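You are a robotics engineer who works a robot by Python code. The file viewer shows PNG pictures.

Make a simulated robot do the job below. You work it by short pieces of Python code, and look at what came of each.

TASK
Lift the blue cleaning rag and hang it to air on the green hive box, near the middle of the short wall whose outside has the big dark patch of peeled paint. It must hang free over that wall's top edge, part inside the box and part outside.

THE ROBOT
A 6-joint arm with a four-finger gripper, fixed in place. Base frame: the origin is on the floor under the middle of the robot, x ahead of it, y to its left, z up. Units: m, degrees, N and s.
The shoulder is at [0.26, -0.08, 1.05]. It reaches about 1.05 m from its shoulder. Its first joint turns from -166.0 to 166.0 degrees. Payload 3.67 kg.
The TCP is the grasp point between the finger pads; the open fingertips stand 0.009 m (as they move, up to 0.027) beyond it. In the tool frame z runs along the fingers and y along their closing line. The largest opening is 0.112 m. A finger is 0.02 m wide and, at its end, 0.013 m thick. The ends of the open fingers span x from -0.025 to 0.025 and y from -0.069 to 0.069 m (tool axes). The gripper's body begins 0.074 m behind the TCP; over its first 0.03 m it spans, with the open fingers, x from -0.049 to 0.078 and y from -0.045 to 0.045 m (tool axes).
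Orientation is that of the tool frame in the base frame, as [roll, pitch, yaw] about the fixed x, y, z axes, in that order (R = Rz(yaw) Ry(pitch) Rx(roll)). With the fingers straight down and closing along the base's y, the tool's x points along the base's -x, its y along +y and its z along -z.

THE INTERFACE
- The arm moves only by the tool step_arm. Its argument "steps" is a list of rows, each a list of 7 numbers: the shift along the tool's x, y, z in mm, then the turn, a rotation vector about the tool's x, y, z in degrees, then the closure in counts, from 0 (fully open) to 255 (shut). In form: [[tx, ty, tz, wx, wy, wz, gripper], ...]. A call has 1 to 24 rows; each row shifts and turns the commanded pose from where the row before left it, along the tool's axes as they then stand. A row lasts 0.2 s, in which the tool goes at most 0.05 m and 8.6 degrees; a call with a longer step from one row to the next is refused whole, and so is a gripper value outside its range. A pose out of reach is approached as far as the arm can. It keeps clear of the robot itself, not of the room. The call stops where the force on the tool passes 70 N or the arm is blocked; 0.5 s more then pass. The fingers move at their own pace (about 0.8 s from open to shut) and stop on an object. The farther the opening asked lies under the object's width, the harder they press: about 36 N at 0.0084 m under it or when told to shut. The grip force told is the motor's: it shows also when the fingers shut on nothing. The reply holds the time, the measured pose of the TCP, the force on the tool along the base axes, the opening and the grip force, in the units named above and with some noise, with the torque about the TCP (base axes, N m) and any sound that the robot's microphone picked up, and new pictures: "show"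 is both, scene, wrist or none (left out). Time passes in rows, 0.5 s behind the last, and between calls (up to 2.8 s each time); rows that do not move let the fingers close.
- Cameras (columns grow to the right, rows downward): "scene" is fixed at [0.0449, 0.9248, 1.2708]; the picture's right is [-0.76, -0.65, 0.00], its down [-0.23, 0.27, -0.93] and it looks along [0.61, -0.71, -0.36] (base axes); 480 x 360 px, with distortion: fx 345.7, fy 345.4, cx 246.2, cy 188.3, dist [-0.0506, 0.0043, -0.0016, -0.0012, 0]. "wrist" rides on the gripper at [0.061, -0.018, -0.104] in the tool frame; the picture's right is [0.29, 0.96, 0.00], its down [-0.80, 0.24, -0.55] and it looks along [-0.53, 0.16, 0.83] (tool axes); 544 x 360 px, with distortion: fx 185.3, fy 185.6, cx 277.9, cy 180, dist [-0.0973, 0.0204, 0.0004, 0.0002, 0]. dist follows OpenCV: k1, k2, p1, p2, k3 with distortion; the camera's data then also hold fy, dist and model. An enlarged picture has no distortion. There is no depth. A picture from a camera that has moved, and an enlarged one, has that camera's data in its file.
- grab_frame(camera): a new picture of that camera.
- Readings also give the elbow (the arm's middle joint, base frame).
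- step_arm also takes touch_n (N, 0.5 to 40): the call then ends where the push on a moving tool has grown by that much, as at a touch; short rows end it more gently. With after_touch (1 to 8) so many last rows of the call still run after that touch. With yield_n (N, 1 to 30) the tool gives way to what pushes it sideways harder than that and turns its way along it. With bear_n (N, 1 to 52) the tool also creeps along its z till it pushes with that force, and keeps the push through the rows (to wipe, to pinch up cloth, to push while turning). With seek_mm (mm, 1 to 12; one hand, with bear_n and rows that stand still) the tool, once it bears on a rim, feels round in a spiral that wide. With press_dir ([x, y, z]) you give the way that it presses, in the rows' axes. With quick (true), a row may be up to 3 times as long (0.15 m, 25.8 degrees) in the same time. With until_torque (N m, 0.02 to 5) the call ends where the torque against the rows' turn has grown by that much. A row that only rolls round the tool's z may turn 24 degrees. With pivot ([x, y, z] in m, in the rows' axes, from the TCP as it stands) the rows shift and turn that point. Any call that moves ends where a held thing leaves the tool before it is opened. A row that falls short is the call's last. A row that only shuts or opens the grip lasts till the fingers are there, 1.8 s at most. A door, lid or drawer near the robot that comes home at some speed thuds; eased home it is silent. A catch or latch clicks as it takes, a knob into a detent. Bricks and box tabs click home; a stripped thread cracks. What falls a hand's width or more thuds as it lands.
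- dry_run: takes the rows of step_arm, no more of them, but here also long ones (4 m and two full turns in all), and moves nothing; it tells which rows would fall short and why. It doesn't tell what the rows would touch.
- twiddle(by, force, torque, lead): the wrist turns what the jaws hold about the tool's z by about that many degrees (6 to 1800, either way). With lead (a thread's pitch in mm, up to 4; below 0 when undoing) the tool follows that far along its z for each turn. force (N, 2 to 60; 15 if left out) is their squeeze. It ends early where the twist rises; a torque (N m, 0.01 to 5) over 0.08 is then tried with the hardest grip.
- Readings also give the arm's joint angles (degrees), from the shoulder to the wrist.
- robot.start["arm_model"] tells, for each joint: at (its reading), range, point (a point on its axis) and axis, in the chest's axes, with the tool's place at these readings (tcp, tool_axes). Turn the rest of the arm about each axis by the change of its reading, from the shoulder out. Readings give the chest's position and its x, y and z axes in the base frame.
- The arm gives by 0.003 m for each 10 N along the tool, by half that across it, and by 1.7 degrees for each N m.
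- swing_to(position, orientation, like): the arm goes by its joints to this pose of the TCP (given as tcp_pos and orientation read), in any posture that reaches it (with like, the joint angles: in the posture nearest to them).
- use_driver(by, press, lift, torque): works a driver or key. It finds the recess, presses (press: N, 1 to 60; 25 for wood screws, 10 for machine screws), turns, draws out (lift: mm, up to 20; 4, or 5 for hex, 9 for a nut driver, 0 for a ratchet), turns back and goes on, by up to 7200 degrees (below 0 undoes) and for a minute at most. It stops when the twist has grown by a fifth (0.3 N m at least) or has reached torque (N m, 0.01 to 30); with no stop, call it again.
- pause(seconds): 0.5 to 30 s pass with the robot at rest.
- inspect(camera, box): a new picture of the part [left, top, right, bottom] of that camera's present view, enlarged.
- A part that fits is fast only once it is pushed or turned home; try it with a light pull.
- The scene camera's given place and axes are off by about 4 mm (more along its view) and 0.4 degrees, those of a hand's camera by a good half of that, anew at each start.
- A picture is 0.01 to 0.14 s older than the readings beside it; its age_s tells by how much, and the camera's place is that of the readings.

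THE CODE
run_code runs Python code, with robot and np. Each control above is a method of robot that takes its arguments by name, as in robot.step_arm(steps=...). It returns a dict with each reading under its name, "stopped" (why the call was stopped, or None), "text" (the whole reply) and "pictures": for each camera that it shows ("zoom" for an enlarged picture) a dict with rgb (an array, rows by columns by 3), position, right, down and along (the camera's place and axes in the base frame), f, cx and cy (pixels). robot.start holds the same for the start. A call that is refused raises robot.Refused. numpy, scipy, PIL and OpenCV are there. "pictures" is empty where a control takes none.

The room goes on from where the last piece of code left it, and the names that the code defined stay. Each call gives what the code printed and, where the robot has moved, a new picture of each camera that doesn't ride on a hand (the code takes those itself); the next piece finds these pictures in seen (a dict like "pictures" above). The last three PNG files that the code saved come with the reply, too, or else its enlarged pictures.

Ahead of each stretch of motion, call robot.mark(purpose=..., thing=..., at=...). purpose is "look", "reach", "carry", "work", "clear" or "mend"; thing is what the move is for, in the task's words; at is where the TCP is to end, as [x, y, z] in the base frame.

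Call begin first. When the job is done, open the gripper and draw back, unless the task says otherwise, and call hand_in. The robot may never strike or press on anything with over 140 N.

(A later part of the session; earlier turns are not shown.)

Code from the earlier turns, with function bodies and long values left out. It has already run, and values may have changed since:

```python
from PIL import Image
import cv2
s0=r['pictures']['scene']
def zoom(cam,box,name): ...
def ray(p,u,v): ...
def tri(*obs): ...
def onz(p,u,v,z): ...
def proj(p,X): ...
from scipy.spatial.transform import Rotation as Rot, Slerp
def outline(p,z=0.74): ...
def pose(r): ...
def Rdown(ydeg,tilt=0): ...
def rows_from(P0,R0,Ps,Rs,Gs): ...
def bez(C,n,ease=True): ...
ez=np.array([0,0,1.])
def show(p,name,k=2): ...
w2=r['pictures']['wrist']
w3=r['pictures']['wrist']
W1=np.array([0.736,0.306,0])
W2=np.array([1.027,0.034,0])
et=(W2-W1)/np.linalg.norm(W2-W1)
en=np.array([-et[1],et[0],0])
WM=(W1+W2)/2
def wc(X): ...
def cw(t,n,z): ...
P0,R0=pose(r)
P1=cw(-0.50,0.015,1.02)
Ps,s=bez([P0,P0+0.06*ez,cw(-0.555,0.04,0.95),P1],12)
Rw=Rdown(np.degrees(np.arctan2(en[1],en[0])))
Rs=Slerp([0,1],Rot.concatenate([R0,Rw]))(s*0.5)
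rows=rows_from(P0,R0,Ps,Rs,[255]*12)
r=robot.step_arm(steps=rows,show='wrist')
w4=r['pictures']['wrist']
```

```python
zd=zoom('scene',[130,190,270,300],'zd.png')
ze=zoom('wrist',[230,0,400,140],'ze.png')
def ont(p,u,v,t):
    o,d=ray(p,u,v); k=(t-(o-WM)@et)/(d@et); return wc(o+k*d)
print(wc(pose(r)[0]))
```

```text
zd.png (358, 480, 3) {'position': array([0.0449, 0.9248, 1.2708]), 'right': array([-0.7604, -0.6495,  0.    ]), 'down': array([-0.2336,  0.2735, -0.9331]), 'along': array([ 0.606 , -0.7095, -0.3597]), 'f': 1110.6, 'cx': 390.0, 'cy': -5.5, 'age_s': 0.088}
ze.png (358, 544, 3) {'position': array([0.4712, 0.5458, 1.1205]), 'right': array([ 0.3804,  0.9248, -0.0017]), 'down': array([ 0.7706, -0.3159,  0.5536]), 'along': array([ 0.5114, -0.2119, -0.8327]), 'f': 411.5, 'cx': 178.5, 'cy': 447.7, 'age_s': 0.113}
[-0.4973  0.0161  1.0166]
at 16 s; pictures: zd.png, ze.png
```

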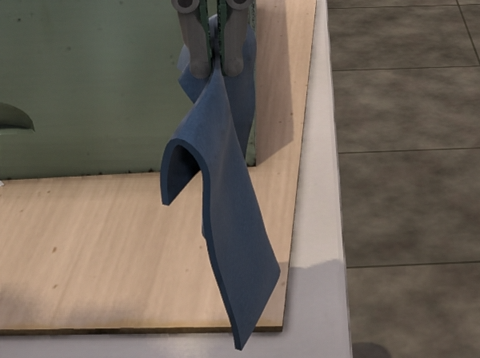

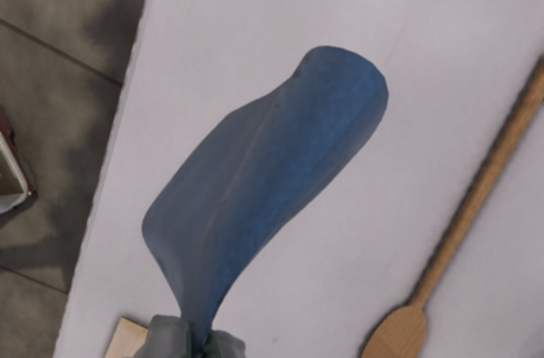

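```python
X,e=tri((zd,178,139),(ze,355,55)); print('fold end',wc(X),e)
X,e=tri((zd,280,270),(ze,143,228)); print('bulge',wc(X),e)
print('corner C',ont(zd,165,204,-0.585),'corner D',ont(zd,239,348,-0.57),ont(zd,239,348,-0.56),'tip',ont(zd,217,78,-0.522),'far',ont(zd,180,82,-0.41),ont(zd,193,103,-0.41))
P0,R0=pose(r)
P2=cw(0,-0.045,1.085)
Ps,s=bez([P0,cw(-0.40,-0.10,1.085),cw(-0.1,-0.10,1.085),P2],18)
print(np.array([wc(p) for p in Ps]))
Rs=Slerp([0,1],Rot.concatenate([R0,Rw]))(s)
rows=rows_from(P0,R0,Ps,Rs,[255]*18)
print(robot.dry_run(steps=rows)['text'])
for tilt in (0,10,20,30,40,50):
    Q=Rw*Rot.from_rotvec([np.radians(tilt),0,0]); zt=Q.apply([0,0,1])
    rr=rows_from(P0,R0,[P2,cw(0,0.045,1.0)-0.027*zt],[Rw,Q],[255]*2)
    print(tilt,zt@en,robot.dry_run(steps=rr)['text'])
```

```text
fold end [-0.5938  0.0296  0.9857] [0.0041, 0.0041]
bulge [-0.5246 -0.0166  0.8519] [0.0005, 0.0005]
corner C [-0.585   0.0442  0.942 ] corner D [-0.57    0.0093  0.8297] [-0.56    0.0098  0.8218] tip [-0.522   0.0153  0.9876] far [-0.41    0.0476  0.9334] [-0.41    0.0396  0.9166]
[[-0.4945  0.0129  1.0185]
 [-0.4858  0.0039  1.0238]
 [-0.4708 -0.0091  1.0315]
 [-0.449  -0.024   1.0403]
 [-0.4206 -0.0389  1.0492]
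 [-0.3863 -0.0523  1.0575]
 [-0.3475 -0.0635  1.0647]
 [-0.3055 -0.072   1.0707]
 [-0.2618 -0.0776  1.0754]
 [-0.2177 -0.0803  1.0789]
 [-0.1745 -0.0804  1.0814]
 [-0.1336 -0.078   1.0831]
 [-0.0962 -0.0735  1.0842]
 [-0.0634 -0.0673  1.0847]
 [-0.0365 -0.0601  1.0849]
 [-0.0165 -0.0529  1.085 ]
 [-0.0042 -0.0472  1.085 ]
 [ 0.     -0.045   1.085 ]]
every row is in reach
0 0.0 every row is in reach
10 -0.17364817766693033 every row is in reach
20 -0.34202014332566877 would fall short: row 2 (row 2: joint 5 at its end (1 is at the shoulder); short by 0.005 m and 1.0 degrees; no clear posture reaches the last pose from here; it does with the tool turned by [22.0, -20.0, 0.0] degrees about the base axes)
30 -0.4999999999999999 would fall short: row 2 (row 2: joint 5 at its end (1 is at the shoulder); short by 0.03 m and 7.0 degrees; no clear posture reaches the last pose from here; it does with the tool turned by [22.0, -20.0, 0.0] degrees about the base axes)
40 -0.6427876096865391 would fall short: row 2 (row 2: joint 5 at its end (1 is at the shoulder); short by 0.048 m and 15.0 degrees; no clear posture reaches the last pose from here)
50 -0.766044443118978 would fall short: row 2 (row 2: joint 5 at its end (1 is at the shoulder); short by 0.062 m and 24.0 degrees; no clear posture reaches the last pose from here)
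at 16 s; pictures: scene
```

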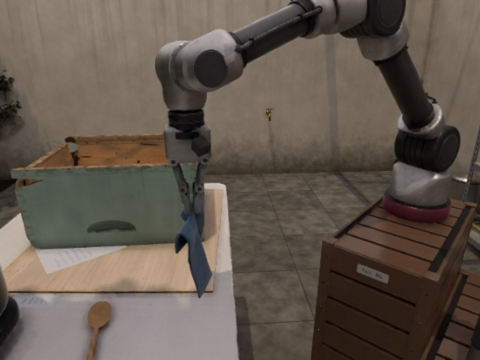

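```python
def wcam(P,R):
    p=dict(w4); p['position']=P+R.apply([0.061,-0.018,-0.104])
    Rr=pose(r)[1]
    for k in ('right','down','along'): p[k]=R.apply(Rr.inv().apply(w4[k]))
    return p
im=cv2.resize(w4['rgb'],None,fx=2,fy=2)
for (t,n,z),c in [((0,-0.07,1.1),(255,0,0)),((0,-0.12,1.08),(0,255,0)),((-0.05,-0.14,1.07),(255,255,0))]:
    q=proj(wcam(cw(t,n,z),Rw),[cw(-.2,0,.745),cw(0,0,.745),cw(.2,0,.745),cw(.2,0,.99),cw(0,0,.99),cw(-.2,0,.99)])*2
    cv2.polylines(im,[q.astype(np.int32)],True,c,1); cv2.line(im,tuple(q[1].astype(int)),tuple(q[4].astype(int)),c,1)
Image.fromarray(im).save('ov.png')
```

```text
at 16 s; pictures: ov.png
```

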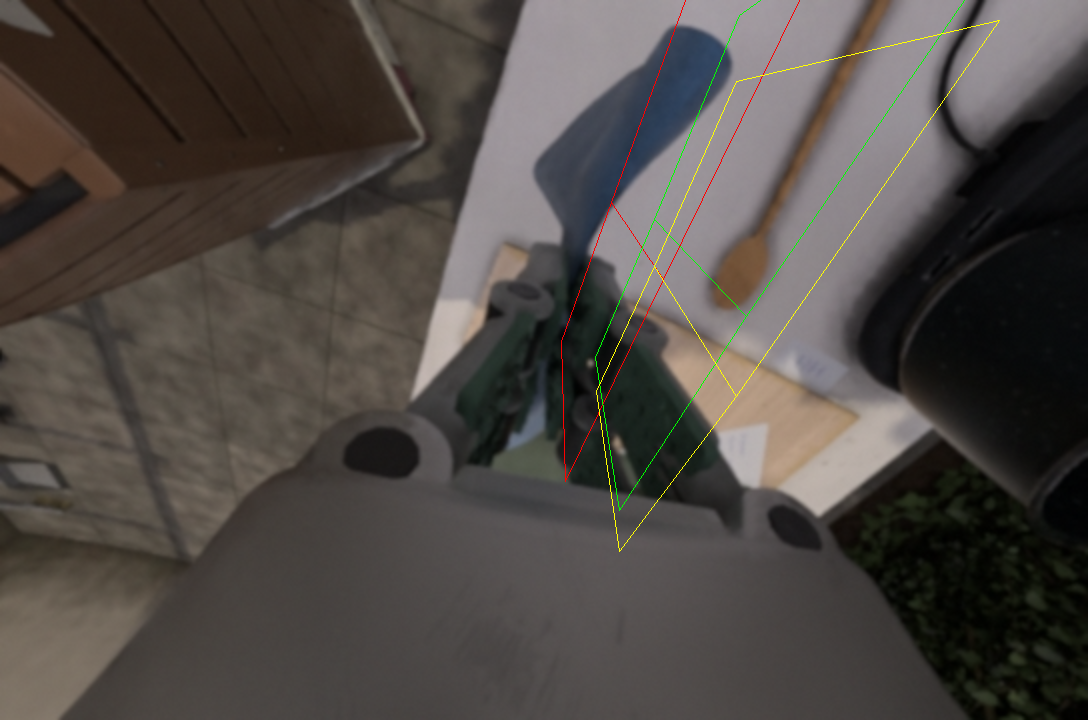

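```python
P0,R0=pose(r)
P2=cw(-0.01,-0.115,1.09)
Ps,s=bez([P0,cw(-0.38,-0.11,1.06),cw(-0.12,-0.15,1.08),P2],18)
Rs=Slerp([0,1],Rot.concatenate([R0,Rw]))(s)
rows=rows_from(P0,R0,Ps,Rs,[255]*18)
robot.mark(purpose='carry',thing='blue cleaning rag',at=[float(x) for x in P2])
r=robot.step_arm(steps=rows,show='wrist'); print(r['text']); print(wc(pose(r)[0]))
w5=r['pictures']['wrist']; show(w5,'w5.png')
zf=zoom('wrist',[270,20,510,230],'zf.png')
zg=zoom('scene',[170,80,290,180],'zg.png')
```

```text
clock: 20.0
tcp_pos: [0.7953, 0.0919, 1.0873]
orientation: [179.8, -0.2, 137.1]
ft_force: [0.5, 0.2, -0.4]
wrist_torque: [0.05, -0.04, 0.1]
grip_width: 0.0043
grip_force: 35.9
joint angles: [-25.0, 21.3, 0.0, 90.8, 0.1, 67.7, 67.8]
elbow: [0.4338, 0.0011, 1.4303]
joints allow a turn about the tool's z of: [100.0, -240.0]
chest position: [0.2612, -0.0002, 1.0488]
chest axes: [[1.0, -0.0001, -0.0016], [0.0001, 1.0, -0.0002], [0.0016, 0.0002, 1.0]]
[-0.0096 -0.1159  1.0873]
zf.png (358, 544, 3) {'position': array([0.7382, 0.1183, 1.1924]), 'right': array([0.44  , 0.898 , 0.0016]), 'down': array([ 0.7478, -0.3674,  0.5529]), 'along': array([ 0.4972, -0.2421, -0.8332]), 'f': 281.5, 'cx': 79.4, 'cy': 273.1, 'age_s': 0.112}
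zg.png (358, 480, 3) {'position': array([0.0449, 0.9248, 1.2708]), 'right': array([-0.7604, -0.6495,  0.    ]), 'down': array([-0.2336,  0.2735, -0.9331]), 'along': array([ 0.606 , -0.7095, -0.3597]), 'f': 1231.5, 'cx': 297.8, 'cy': 388.0, 'age_s': 0.103}
at 21 s; pictures: scene, w5.png, zf.png, zg.png
```

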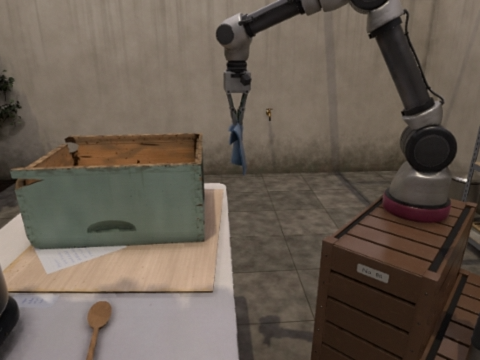

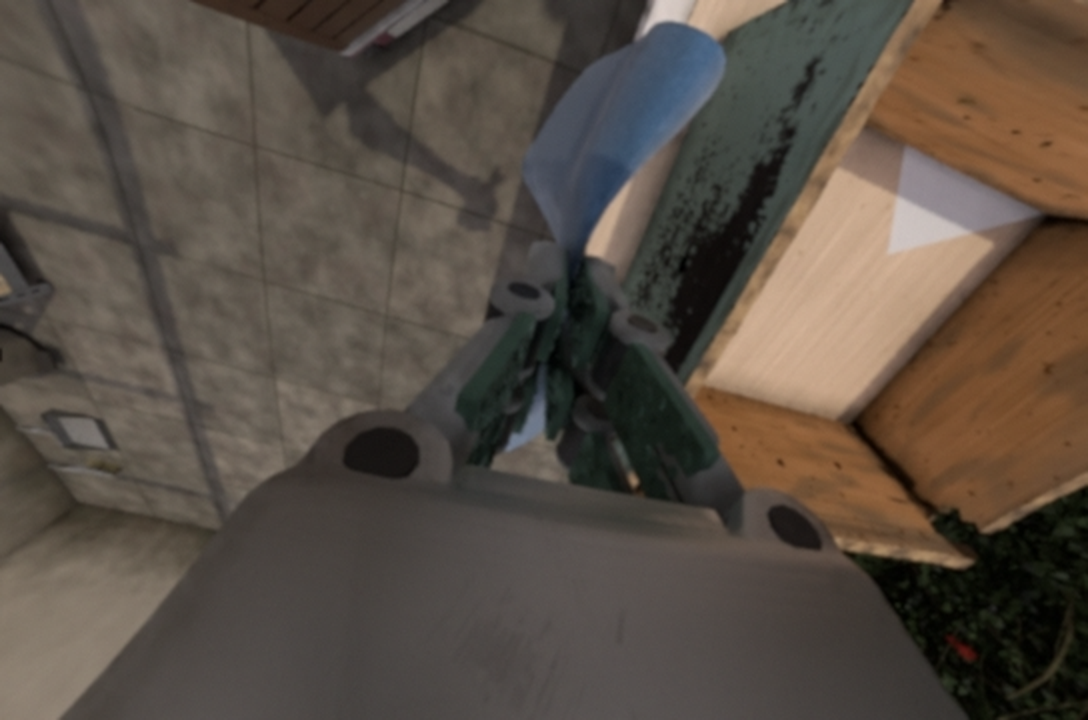

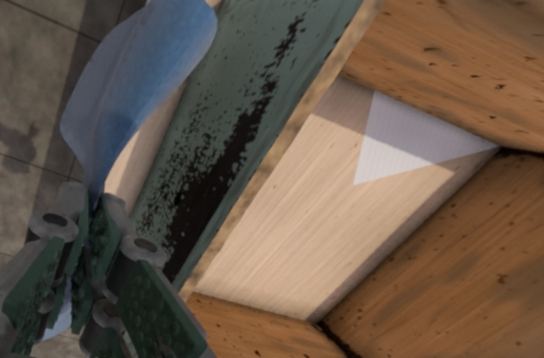

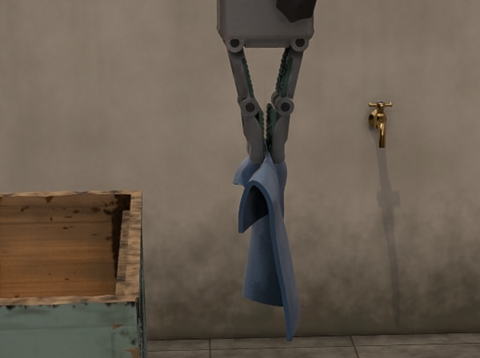

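```python
def onn(p,u,v,n):
    o,d=ray(p,u,v); k=(n-(o-WM)@en)/(d@en); return wc(o+k*d)
for q in [(362,3),(300,100),(245,187),(180,290)]: print('outer',wc(onz(zf,*q,0.991)),onn(zf,*q,0))
for q in [(380,5),(311,115),(196,291)]: print('inner',wc(onz(zf,*q,0.991)))
print('C',ont(zg,241,232,-0.10),'B',ont(zg,234,183,0.08),'D',ont(zg,290,340,-0.085),'A',ont(zg,245,296,0.06),'tip',ont(zg,268,163,-0.034),'mid bottom',ont(zg,298,318,-0.035))
print('rim',ont(zg,139,296,-0.2),ont(zg,126,296,-0.19),ont(zg,115,296,-0.15),ont(zg,141,191,0.2),ont(zg,130,195,0.185),ont(zg,129,210,0.185),ont(zg,123,210,0.185))
```

```text
outer [-0.1477 -0.004   0.991 ] [-0.15   -0.      0.9849]
outer [-0.1021 -0.0044  0.991 ] [-0.1032  0.      0.9842]
outer [-0.0466 -0.0046  0.991 ] [-0.0458  0.      0.9839]
outer [ 0.0496 -0.0049  0.991 ] [ 0.054  -0.      0.9835]
inner [-0.1498  0.0058  0.991 ]
inner [-0.0974  0.0077  0.991 ]
inner [0.0464 0.0094 0.991 ]
C [-0.1    -0.0868  1.0172] B [ 0.08   -0.0925  1.0223] D [-0.085  -0.1302  0.9132] A [ 0.06   -0.1002  0.9119] tip [-0.034  -0.1163  1.0631] mid bottom [-0.035  -0.1431  0.9175]
rim [-0.2    -0.0001  0.9933] [-0.19    0.0102  0.9907] [-0.15    0.0204  0.979 ] [0.2    0.0008 0.9913] [0.185  0.0124 0.9904] [0.185  0.0143 0.9742] [0.185  0.0206 0.9744]
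at 21 s; pictures: none, as the robot has not moved
```

```python
P0,R0=pose(r)
T0=P0+R0.apply([0,0,0.026])
Rt=Rw*Rot.from_rotvec([np.radians(10),0,0])
Ts,s=bez([T0,cw(0,-0.01,1.063),cw(0,0.045,1.068),cw(0,0.054,1.000)],16)
Rs=Slerp([0,1],Rot.concatenate([R0,Rt]))(np.clip((s-0.55)/0.45,0,1))
Ps=[T-Q.apply([0,0,0.026]) for T,Q in zip(Ts,Rs)]
for T in Ts: q=wc(T); print(q,np.hypot(q[1]-0.004,q[2]-0.992).round(3))
rows=rows_from(P0,R0,Ps,Rs,[255]*16)
print(robot.dry_run(steps=rows)['text'])
```

```text
[-0.0095 -0.1136  1.0613] 0.136
[-0.0089 -0.1072  1.0614] 0.131
[-0.0081 -0.0972  1.0616] 0.123
[-0.007  -0.0843  1.0619] 0.113
[-0.0058 -0.069   1.0621] 0.101
[-0.0045 -0.052   1.0621] 0.09
[-0.0033 -0.0337  1.0616] 0.079
[-0.0022 -0.0149  1.0603] 0.071
[-0.0013  0.0037  1.0572] 0.065
[-0.0006  0.021   1.0514] 0.062
[-0.0002  0.0352  1.042 ] 0.059
[-0.0001  0.0447  1.03  ] 0.056
[-0.      0.0499  1.0182] 0.053
[-0.      0.0525  1.0086] 0.051
[-0.      0.0537  1.0023] 0.051
[0.    0.054 1.   ] 0.051
every row is in reach
at 22 s; pictures: scene
```

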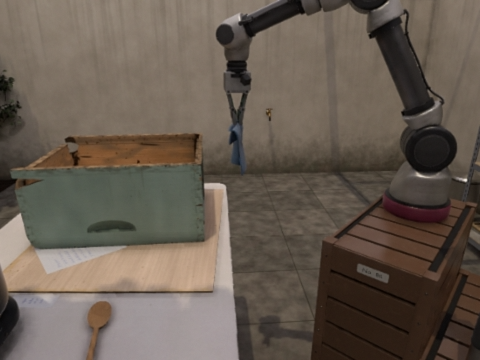

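```python
Rt1=Rw*Rot.from_rotvec([np.radians(6),0,0])
Ts,s=bez([T0,cw(0,-0.02,1.062),cw(0,0.022,1.066),cw(0,0.036,1.026)],13)
Rs=Slerp([0,1],Rot.concatenate([R0,Rt1]))(np.clip((s-0.6)/0.4,0,1))
Ps=[T-Q.apply([0,0,0.026]) for T,Q in zip(Ts,Rs)]
rows=rows_from(P0,R0,Ps,Rs,[255]*13)
robot.mark(purpose='carry',thing='blue cleaning rag',at=[float(x) for x in Ps[-1]])
r=robot.step_arm(steps=rows,show='wrist'); print(r['text']); print(wc(pose(r)[0]))
w6=r['pictures']['wrist']; show(w6,'w6.png')
zh=zoom('scene',[150,105,250,180],'zh.png')
```

```text
clock: 24.8
tcp_pos: [0.9061, 0.1994, 1.0544]
orientation: [-174.4, 0.1, 137.0]
ft_force: [-0.8, 1.2, 0.0]
wrist_torque: [0.12, -0.11, 0.07]
grip_width: 0.0043
grip_force: 35.5
joint angles: [-29.6, 47.9, 0.0, 50.6, -1.8, 86.8, 72.9]
elbow: [0.5551, 0.0896, 1.3073]
joints allow a turn about the tool's z of: [100.0, -240.0]
chest position: [0.2615, 0.0003, 1.0488]
chest axes: [[1.0, 0.0, -0.0018], [0.0, 1.0, -0.0006], [0.0018, 0.0006, 1.0]]
[-0.0021  0.0383  1.0544]
zh.png (358, 480, 3) {'position': array([0.0449, 0.9248, 1.2708]), 'right': array([-0.7604, -0.6495,  0.    ]), 'down': array([-0.2336,  0.2735, -0.9331]), 'along': array([ 0.606 , -0.7095, -0.3597]), 'f': 1642.1, 'cx': 460.3, 'cy': 397.8, 'age_s': 0.108}
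at 25 s; pictures: scene, w6.png, zh.png
```

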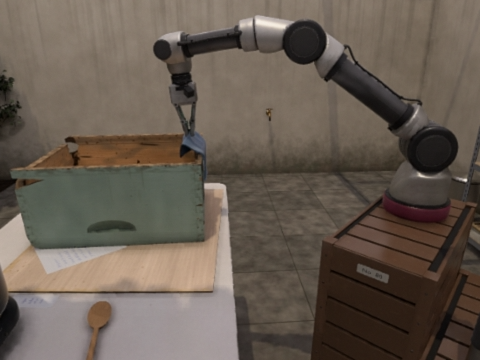

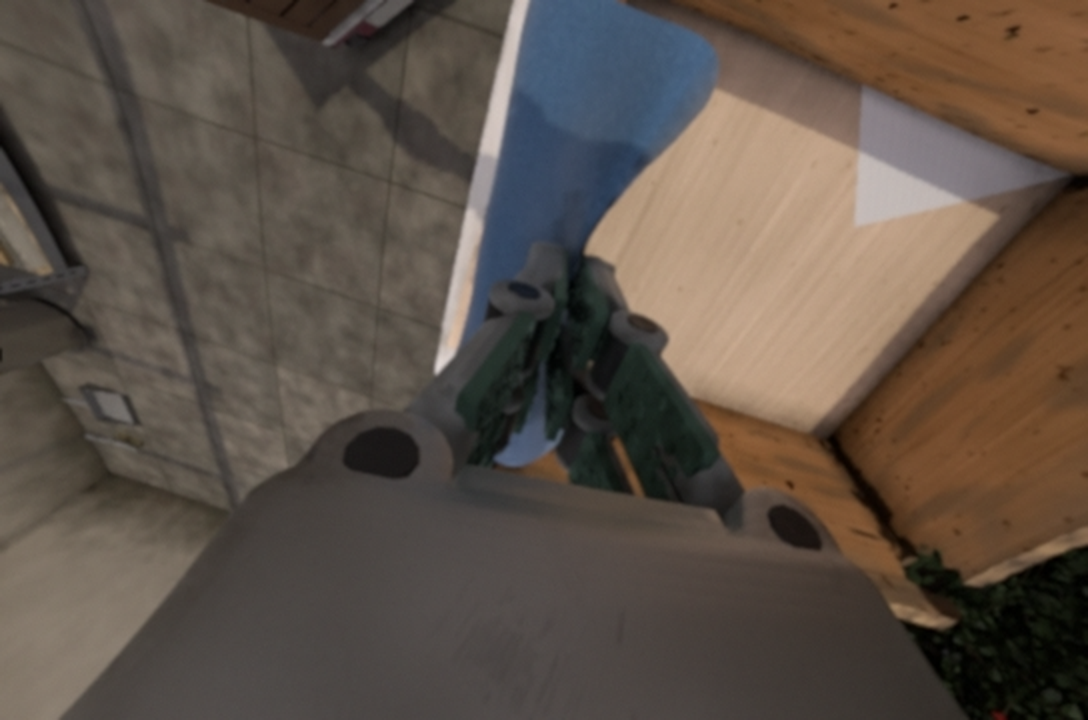

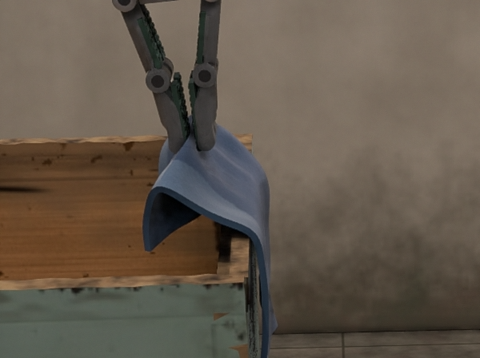

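```python
zi=zoom('scene',[160,125,245,189],'zi.png')
pts=[(149,251),(146,225),(150,198),(160,187),(180,197),(205,212),(235,224),(255,235),(264,260),(265,300),(265,355)]
Q=np.array([ont(zh,*q,-0.097) for q in pts]); print(Q, np.cumsum(np.linalg.norm(np.diff(Q,axis=0),axis=1)))
print('A',ont(zh,274,332,0.095))
```

```text
zi.png (358, 480, 3) {'position': array([0.0449, 0.9248, 1.2708]), 'right': array([-0.7604, -0.6495,  0.    ]), 'down': array([-0.2336,  0.2735, -0.9331]), 'along': array([ 0.606 , -0.7095, -0.3597]), 'f': 1928.8, 'cx': 484.6, 'cy': 354.4, 'age_s': 0.117}
[[-0.097   0.0644  0.9806]
 [-0.097   0.0652  0.9978]
 [-0.097   0.0615  1.0153]
 [-0.097   0.0548  1.0222]
 [-0.097   0.0427  1.0154]
 [-0.097   0.0276  1.0052]
 [-0.097   0.0091  0.9968]
 [-0.097  -0.0033  0.9891]
 [-0.097  -0.0083  0.9723]
 [-0.097  -0.0078  0.9452]
 [-0.097  -0.0062  0.9073]] [0.0172 0.0351 0.0447 0.0586 0.0768 0.0971 0.1117 0.1293 0.1564 0.1943]
A [ 0.095  -0.0114  0.8582]
at 26 s; pictures: zi.png
```

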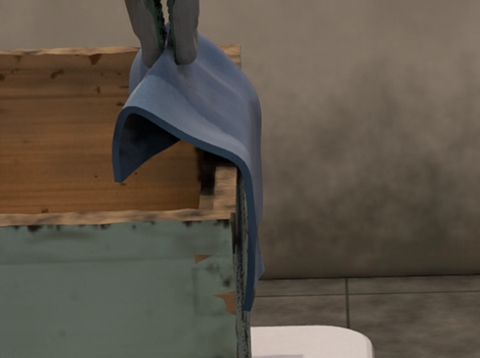

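```python
P0,R0=pose(r); T0=P0+R0.apply([0,0,0.026])
Ts,s=bez([T0,cw(-0.001,0.050,1.017),cw(-0.001,0.053,0.997)],6)
Rs=Slerp([0,1],Rot.concatenate([R0,Rt]))(s)
Ps=[T-Q.apply([0,0,0.026]) for T,Q in zip(Ts,Rs)]
rows=rows_from(P0,R0,Ps,Rs,[255]*6)
robot.mark(purpose='carry',thing='blue cleaning rag',at=[float(x) for x in Ps[-1]])
r=robot.step_arm(steps=rows,show='wrist'); print(r['text']); print(wc(pose(r)[0]))
w7=r['pictures']['wrist']; show(w7,'w7.png')
zi=zoom('scene',[160,125,245,189],'zi.png')
```

```text
clock: 27.1
tcp_pos: [0.9222, 0.2104, 1.022]
orientation: [-169.8, 0.0, 136.8]
ft_force: [0.0, -0.9, 0.4]
wrist_torque: [0.08, -0.13, 0.02]
grip_width: 0.0043
grip_force: 35.7
joint angles: [-30.2, 57.1, 0.0, 37.8, -2.9, 94.7, 73.4]
elbow: [0.5865, 0.1102, 1.2486]
joints allow a turn about the tool's z of: [90.0, -240.0]
chest position: [0.2616, 0.0011, 1.0491]
chest axes: [[1.0, 0.0, -0.0019], [0.0, 1.0, -0.0007], [0.0019, 0.0007, 1.0]]
[0.0021 0.0573 1.022 ]
zi.png (358, 480, 3) {'position': array([0.0449, 0.9248, 1.2708]), 'right': array([-0.7604, -0.6495,  0.    ]), 'down': array([-0.2336,  0.2735, -0.9331]), 'along': array([ 0.606 , -0.7095, -0.3597]), 'f': 1928.8, 'cx': 484.6, 'cy': 354.4, 'age_s': 0.089}
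at 27 s; pictures: scene, w7.png, zi.png
```

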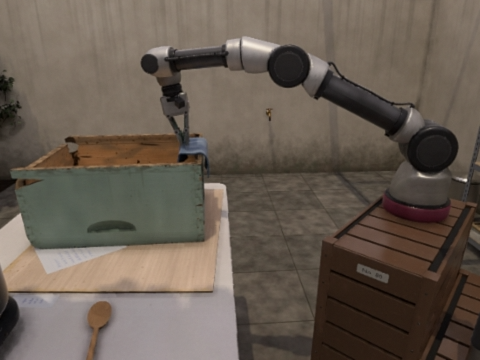

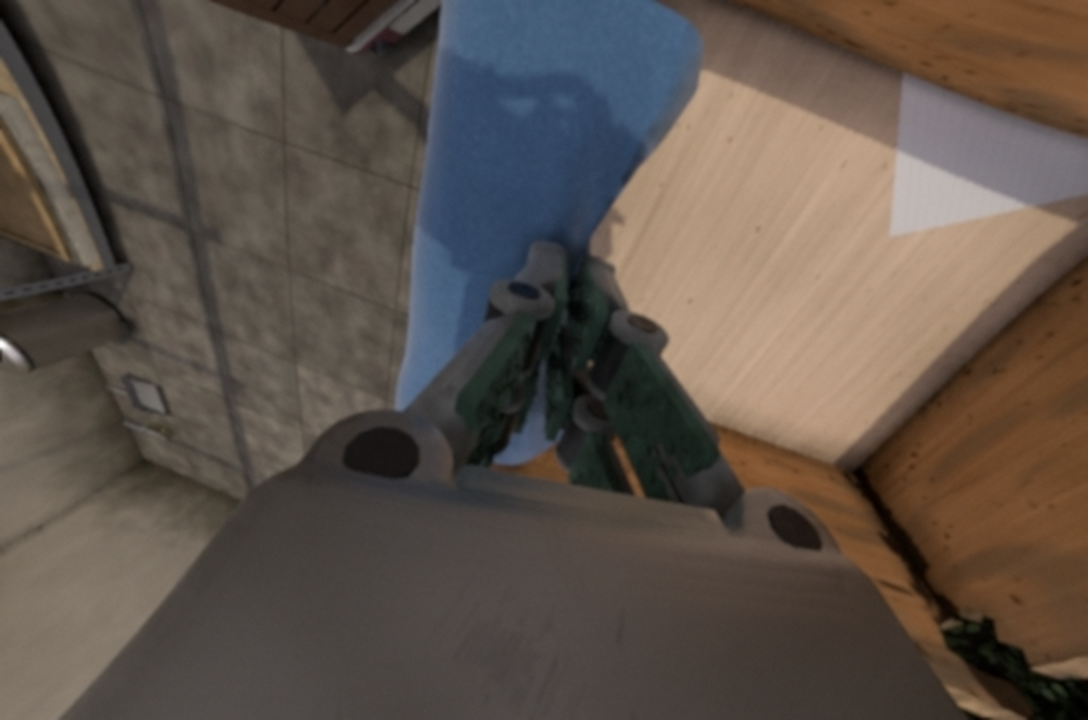

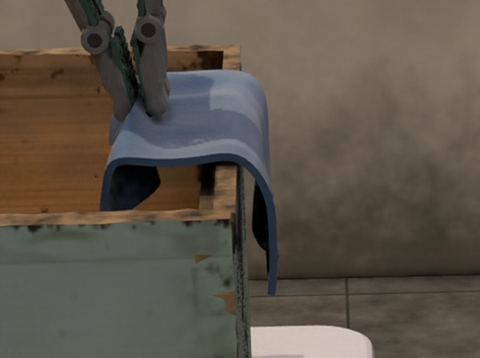

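```python
P0,R0=pose(r)
robot.mark(purpose='clear',thing='blue cleaning rag',at=[float(x) for x in P0+0.008*en+0.004*ez])
Gs=[232,220,205,188,170,170]
Ps=[P0+k*(0.008*en+0.004*ez) for k in (0,0,0.2,0.5,0.8,1)]
r=robot.step_arm(steps=rows_from(P0,R0,Ps,[R0]*6,Gs),show='wrist'); print(r['text'])
w8=r['pictures']['wrist']; show(w8,'w8.png')
zi=zoom('scene',[160,125,245,189],'zi.png')
```

```text
clock: 30.2
tcp_pos: [0.9265, 0.2173, 1.0267]
orientation: [-169.6, -0.1, 136.9]
ft_force: [-0.1, -0.5, 0.4]
wrist_torque: [0.02, 0.01, 0.0]
grip_width: 0.0368
grip_force: 0.0
joint angles: [-30.4, 59.7, 0.0, 31.9, -2.8, 98.2, 73.4]
elbow: [0.5919, 0.1174, 1.2287]
joints allow a turn about the tool's z of: [90.0, -240.0]
chest position: [0.2616, 0.0011, 1.0491]
chest axes: [[1.0, 0.0, -0.0019], [0.0, 1.0, -0.0007], [0.0019, 0.0007, 1.0]]
zi.png (358, 480, 3) {'position': array([0.0449, 0.9248, 1.2708]), 'right': array([-0.7604, -0.6495,  0.    ]), 'down': array([-0.2336,  0.2735, -0.9331]), 'along': array([ 0.606 , -0.7095, -0.3597]), 'f': 1928.8, 'cx': 484.6, 'cy': 354.4, 'age_s': 0.111}
at 31 s; pictures: scene, w8.png, zi.png
```

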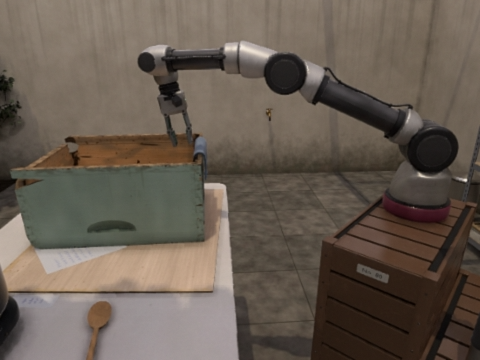

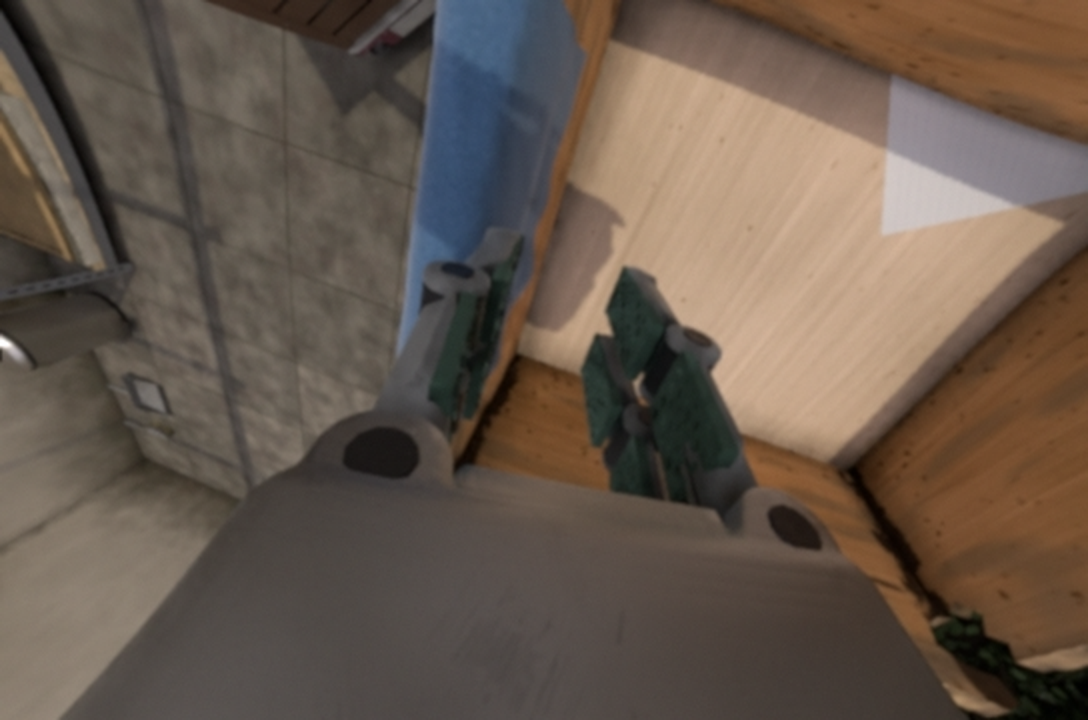

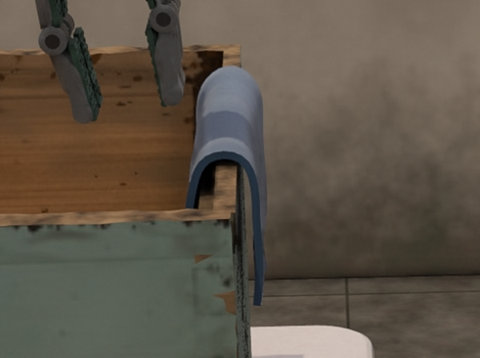

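```python
print('inner bottom',onn(w8,586/2,52/2,0.027),onn(w8,535/2,235/2,0.027),'outer bottom',ont(zi,258,305,-0.097))
P0,R0=pose(r)
P3=cw(0,-0.09,1.20)
Ps,s=bez([P0,cw(0,0.055,1.15),P3],11)
Rs=Slerp([0,1],Rot.concatenate([R0,Rw]))(s)
rows=rows_from(P0,R0,Ps,Rs,170*(1-np.clip((s-0.15)/0.6,0,1)))
d=robot.dry_run(steps=rows); print(d['text'])
if 'every row' in d['text']:
    robot.mark(purpose='clear',thing='blue cleaning rag',at=[float(x) for x in P3])
    r=robot.step_arm(steps=rows,show='wrist'); print(r['text'])
    w9=r['pictures']['wrist']; show(w9,'w9.png')
    zj=zoom('scene',[160,125,245,189],'zj.png')
```

```text
inner bottom [-0.0966  0.027   0.8916] [0.0061 0.027  0.8915] outer bottom [-0.097  -0.0077  0.9067]
every row is in reach
clock: 33.8
tcp_pos: [0.8204, 0.105, 1.1987]
orientation: [-179.9, 0.2, 136.9]
ft_force: [-0.7, 0.0, 0.4]
wrist_torque: [-0.03, 0.01, 0.01]
grip_width: 0.1112
grip_force: 0.0
joint angles: [-25.2, 23.4, 0.0, 70.7, -0.3, 85.9, 68.3]
elbow: [0.4454, 0.0086, 1.425]
joints allow a turn about the tool's z of: [100.0, -240.0]
chest position: [0.2614, 0.0006, 1.0492]
chest axes: [[1.0, -0.0001, -0.0016], [0.0001, 1.0, -0.0003], [0.0016, 0.0003, 1.0]]
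zj.png (358, 480, 3) {'position': array([0.0449, 0.9248, 1.2708]), 'right': array([-0.7604, -0.6495,  0.    ]), 'down': array([-0.2336,  0.2735, -0.9331]), 'along': array([ 0.606 , -0.7095, -0.3597]), 'f': 1928.8, 'cx': 484.6, 'cy': 354.4, 'age_s': 0.109}
at 34 s; pictures: scene, w9.png, zj.png
```

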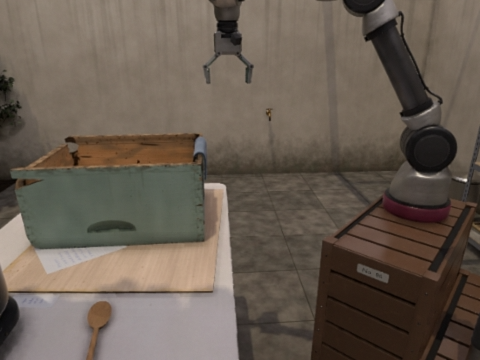

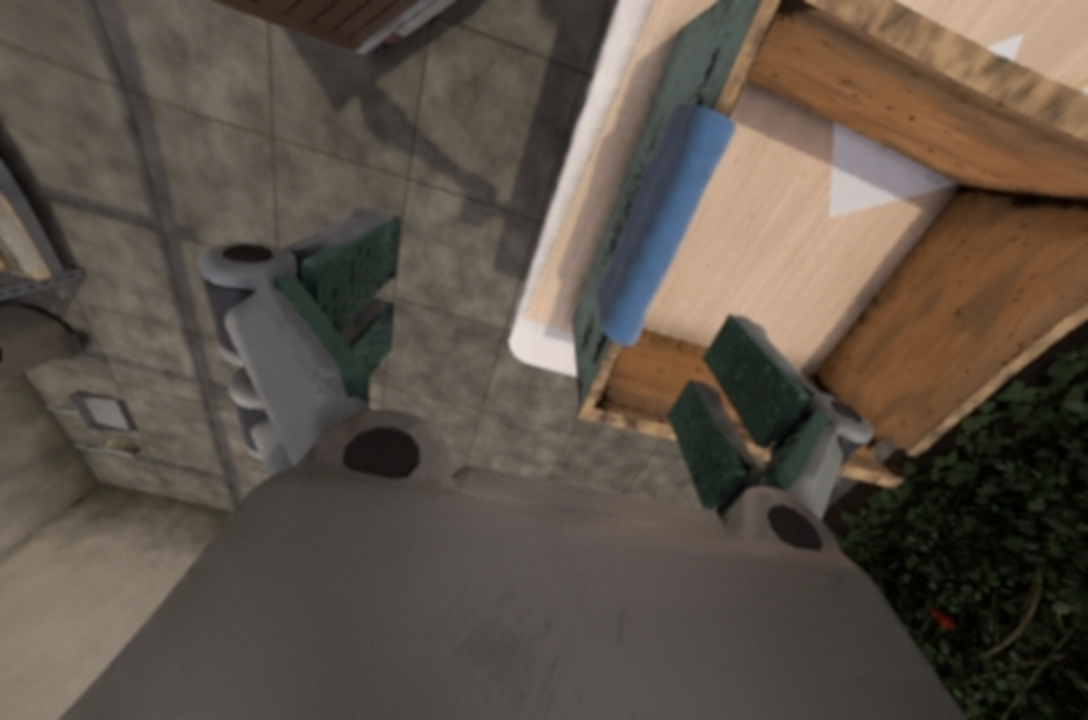

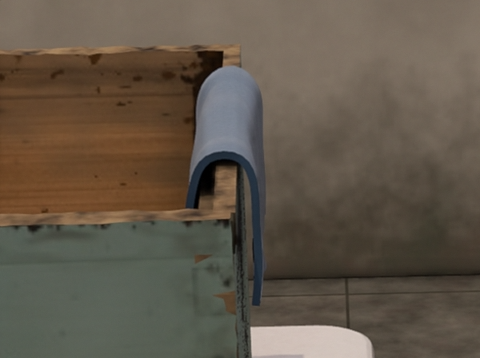

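```python
print('rag ends',wc(onz(w9,715/2,110/2,0.997)),wc(onz(w9,622/2,345/2,0.997)),'wall far end',wc(onz(w9,581/2,417/2,0.99)))
robot.pause(seconds=3)
zk=zoom('scene',[160,125,245,189],'zk.png')
def low(p):
    im=cv2.GaussianBlur(p['rgb'],(3,3),0).astype(int); m=(im[...,2]-im[...,0]>14); m[:,:250]=0; m[:,275:]=0; return np.nonzero(m)[0].max()
print(low(zi),low(zj),low(zk))
```

```text
rag ends [-0.1029 -0.002   0.997 ] [0.1009 0.0079 0.997 ] wall far end [0.2073 0.0027 0.99  ]
zk.png (358, 480, 3) {'position': array([0.0449, 0.9248, 1.2708]), 'right': array([-0.7604, -0.6495,  0.    ]), 'down': array([-0.2336,  0.2735, -0.9331]), 'along': array([ 0.606 , -0.7095, -0.3597]), 'f': 1928.8, 'cx': 484.6, 'cy': 354.4, 'age_s': 0.101}
303 304 304
at 37 s; pictures: scene, zk.png
```

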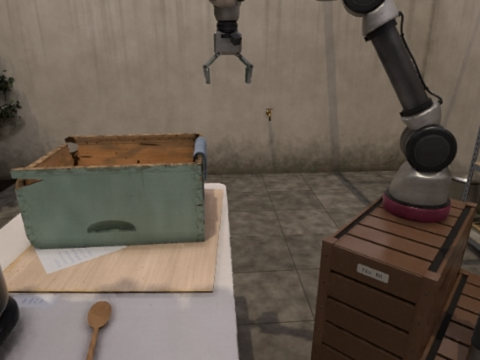

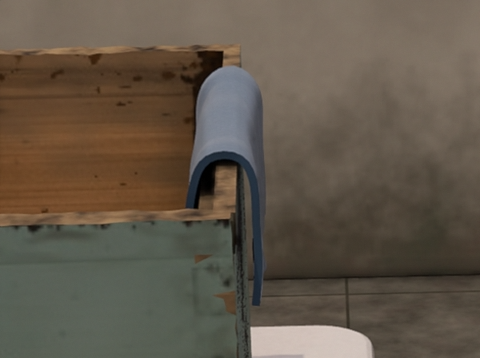

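Request:
hand_in()

```text
Handed in.
```

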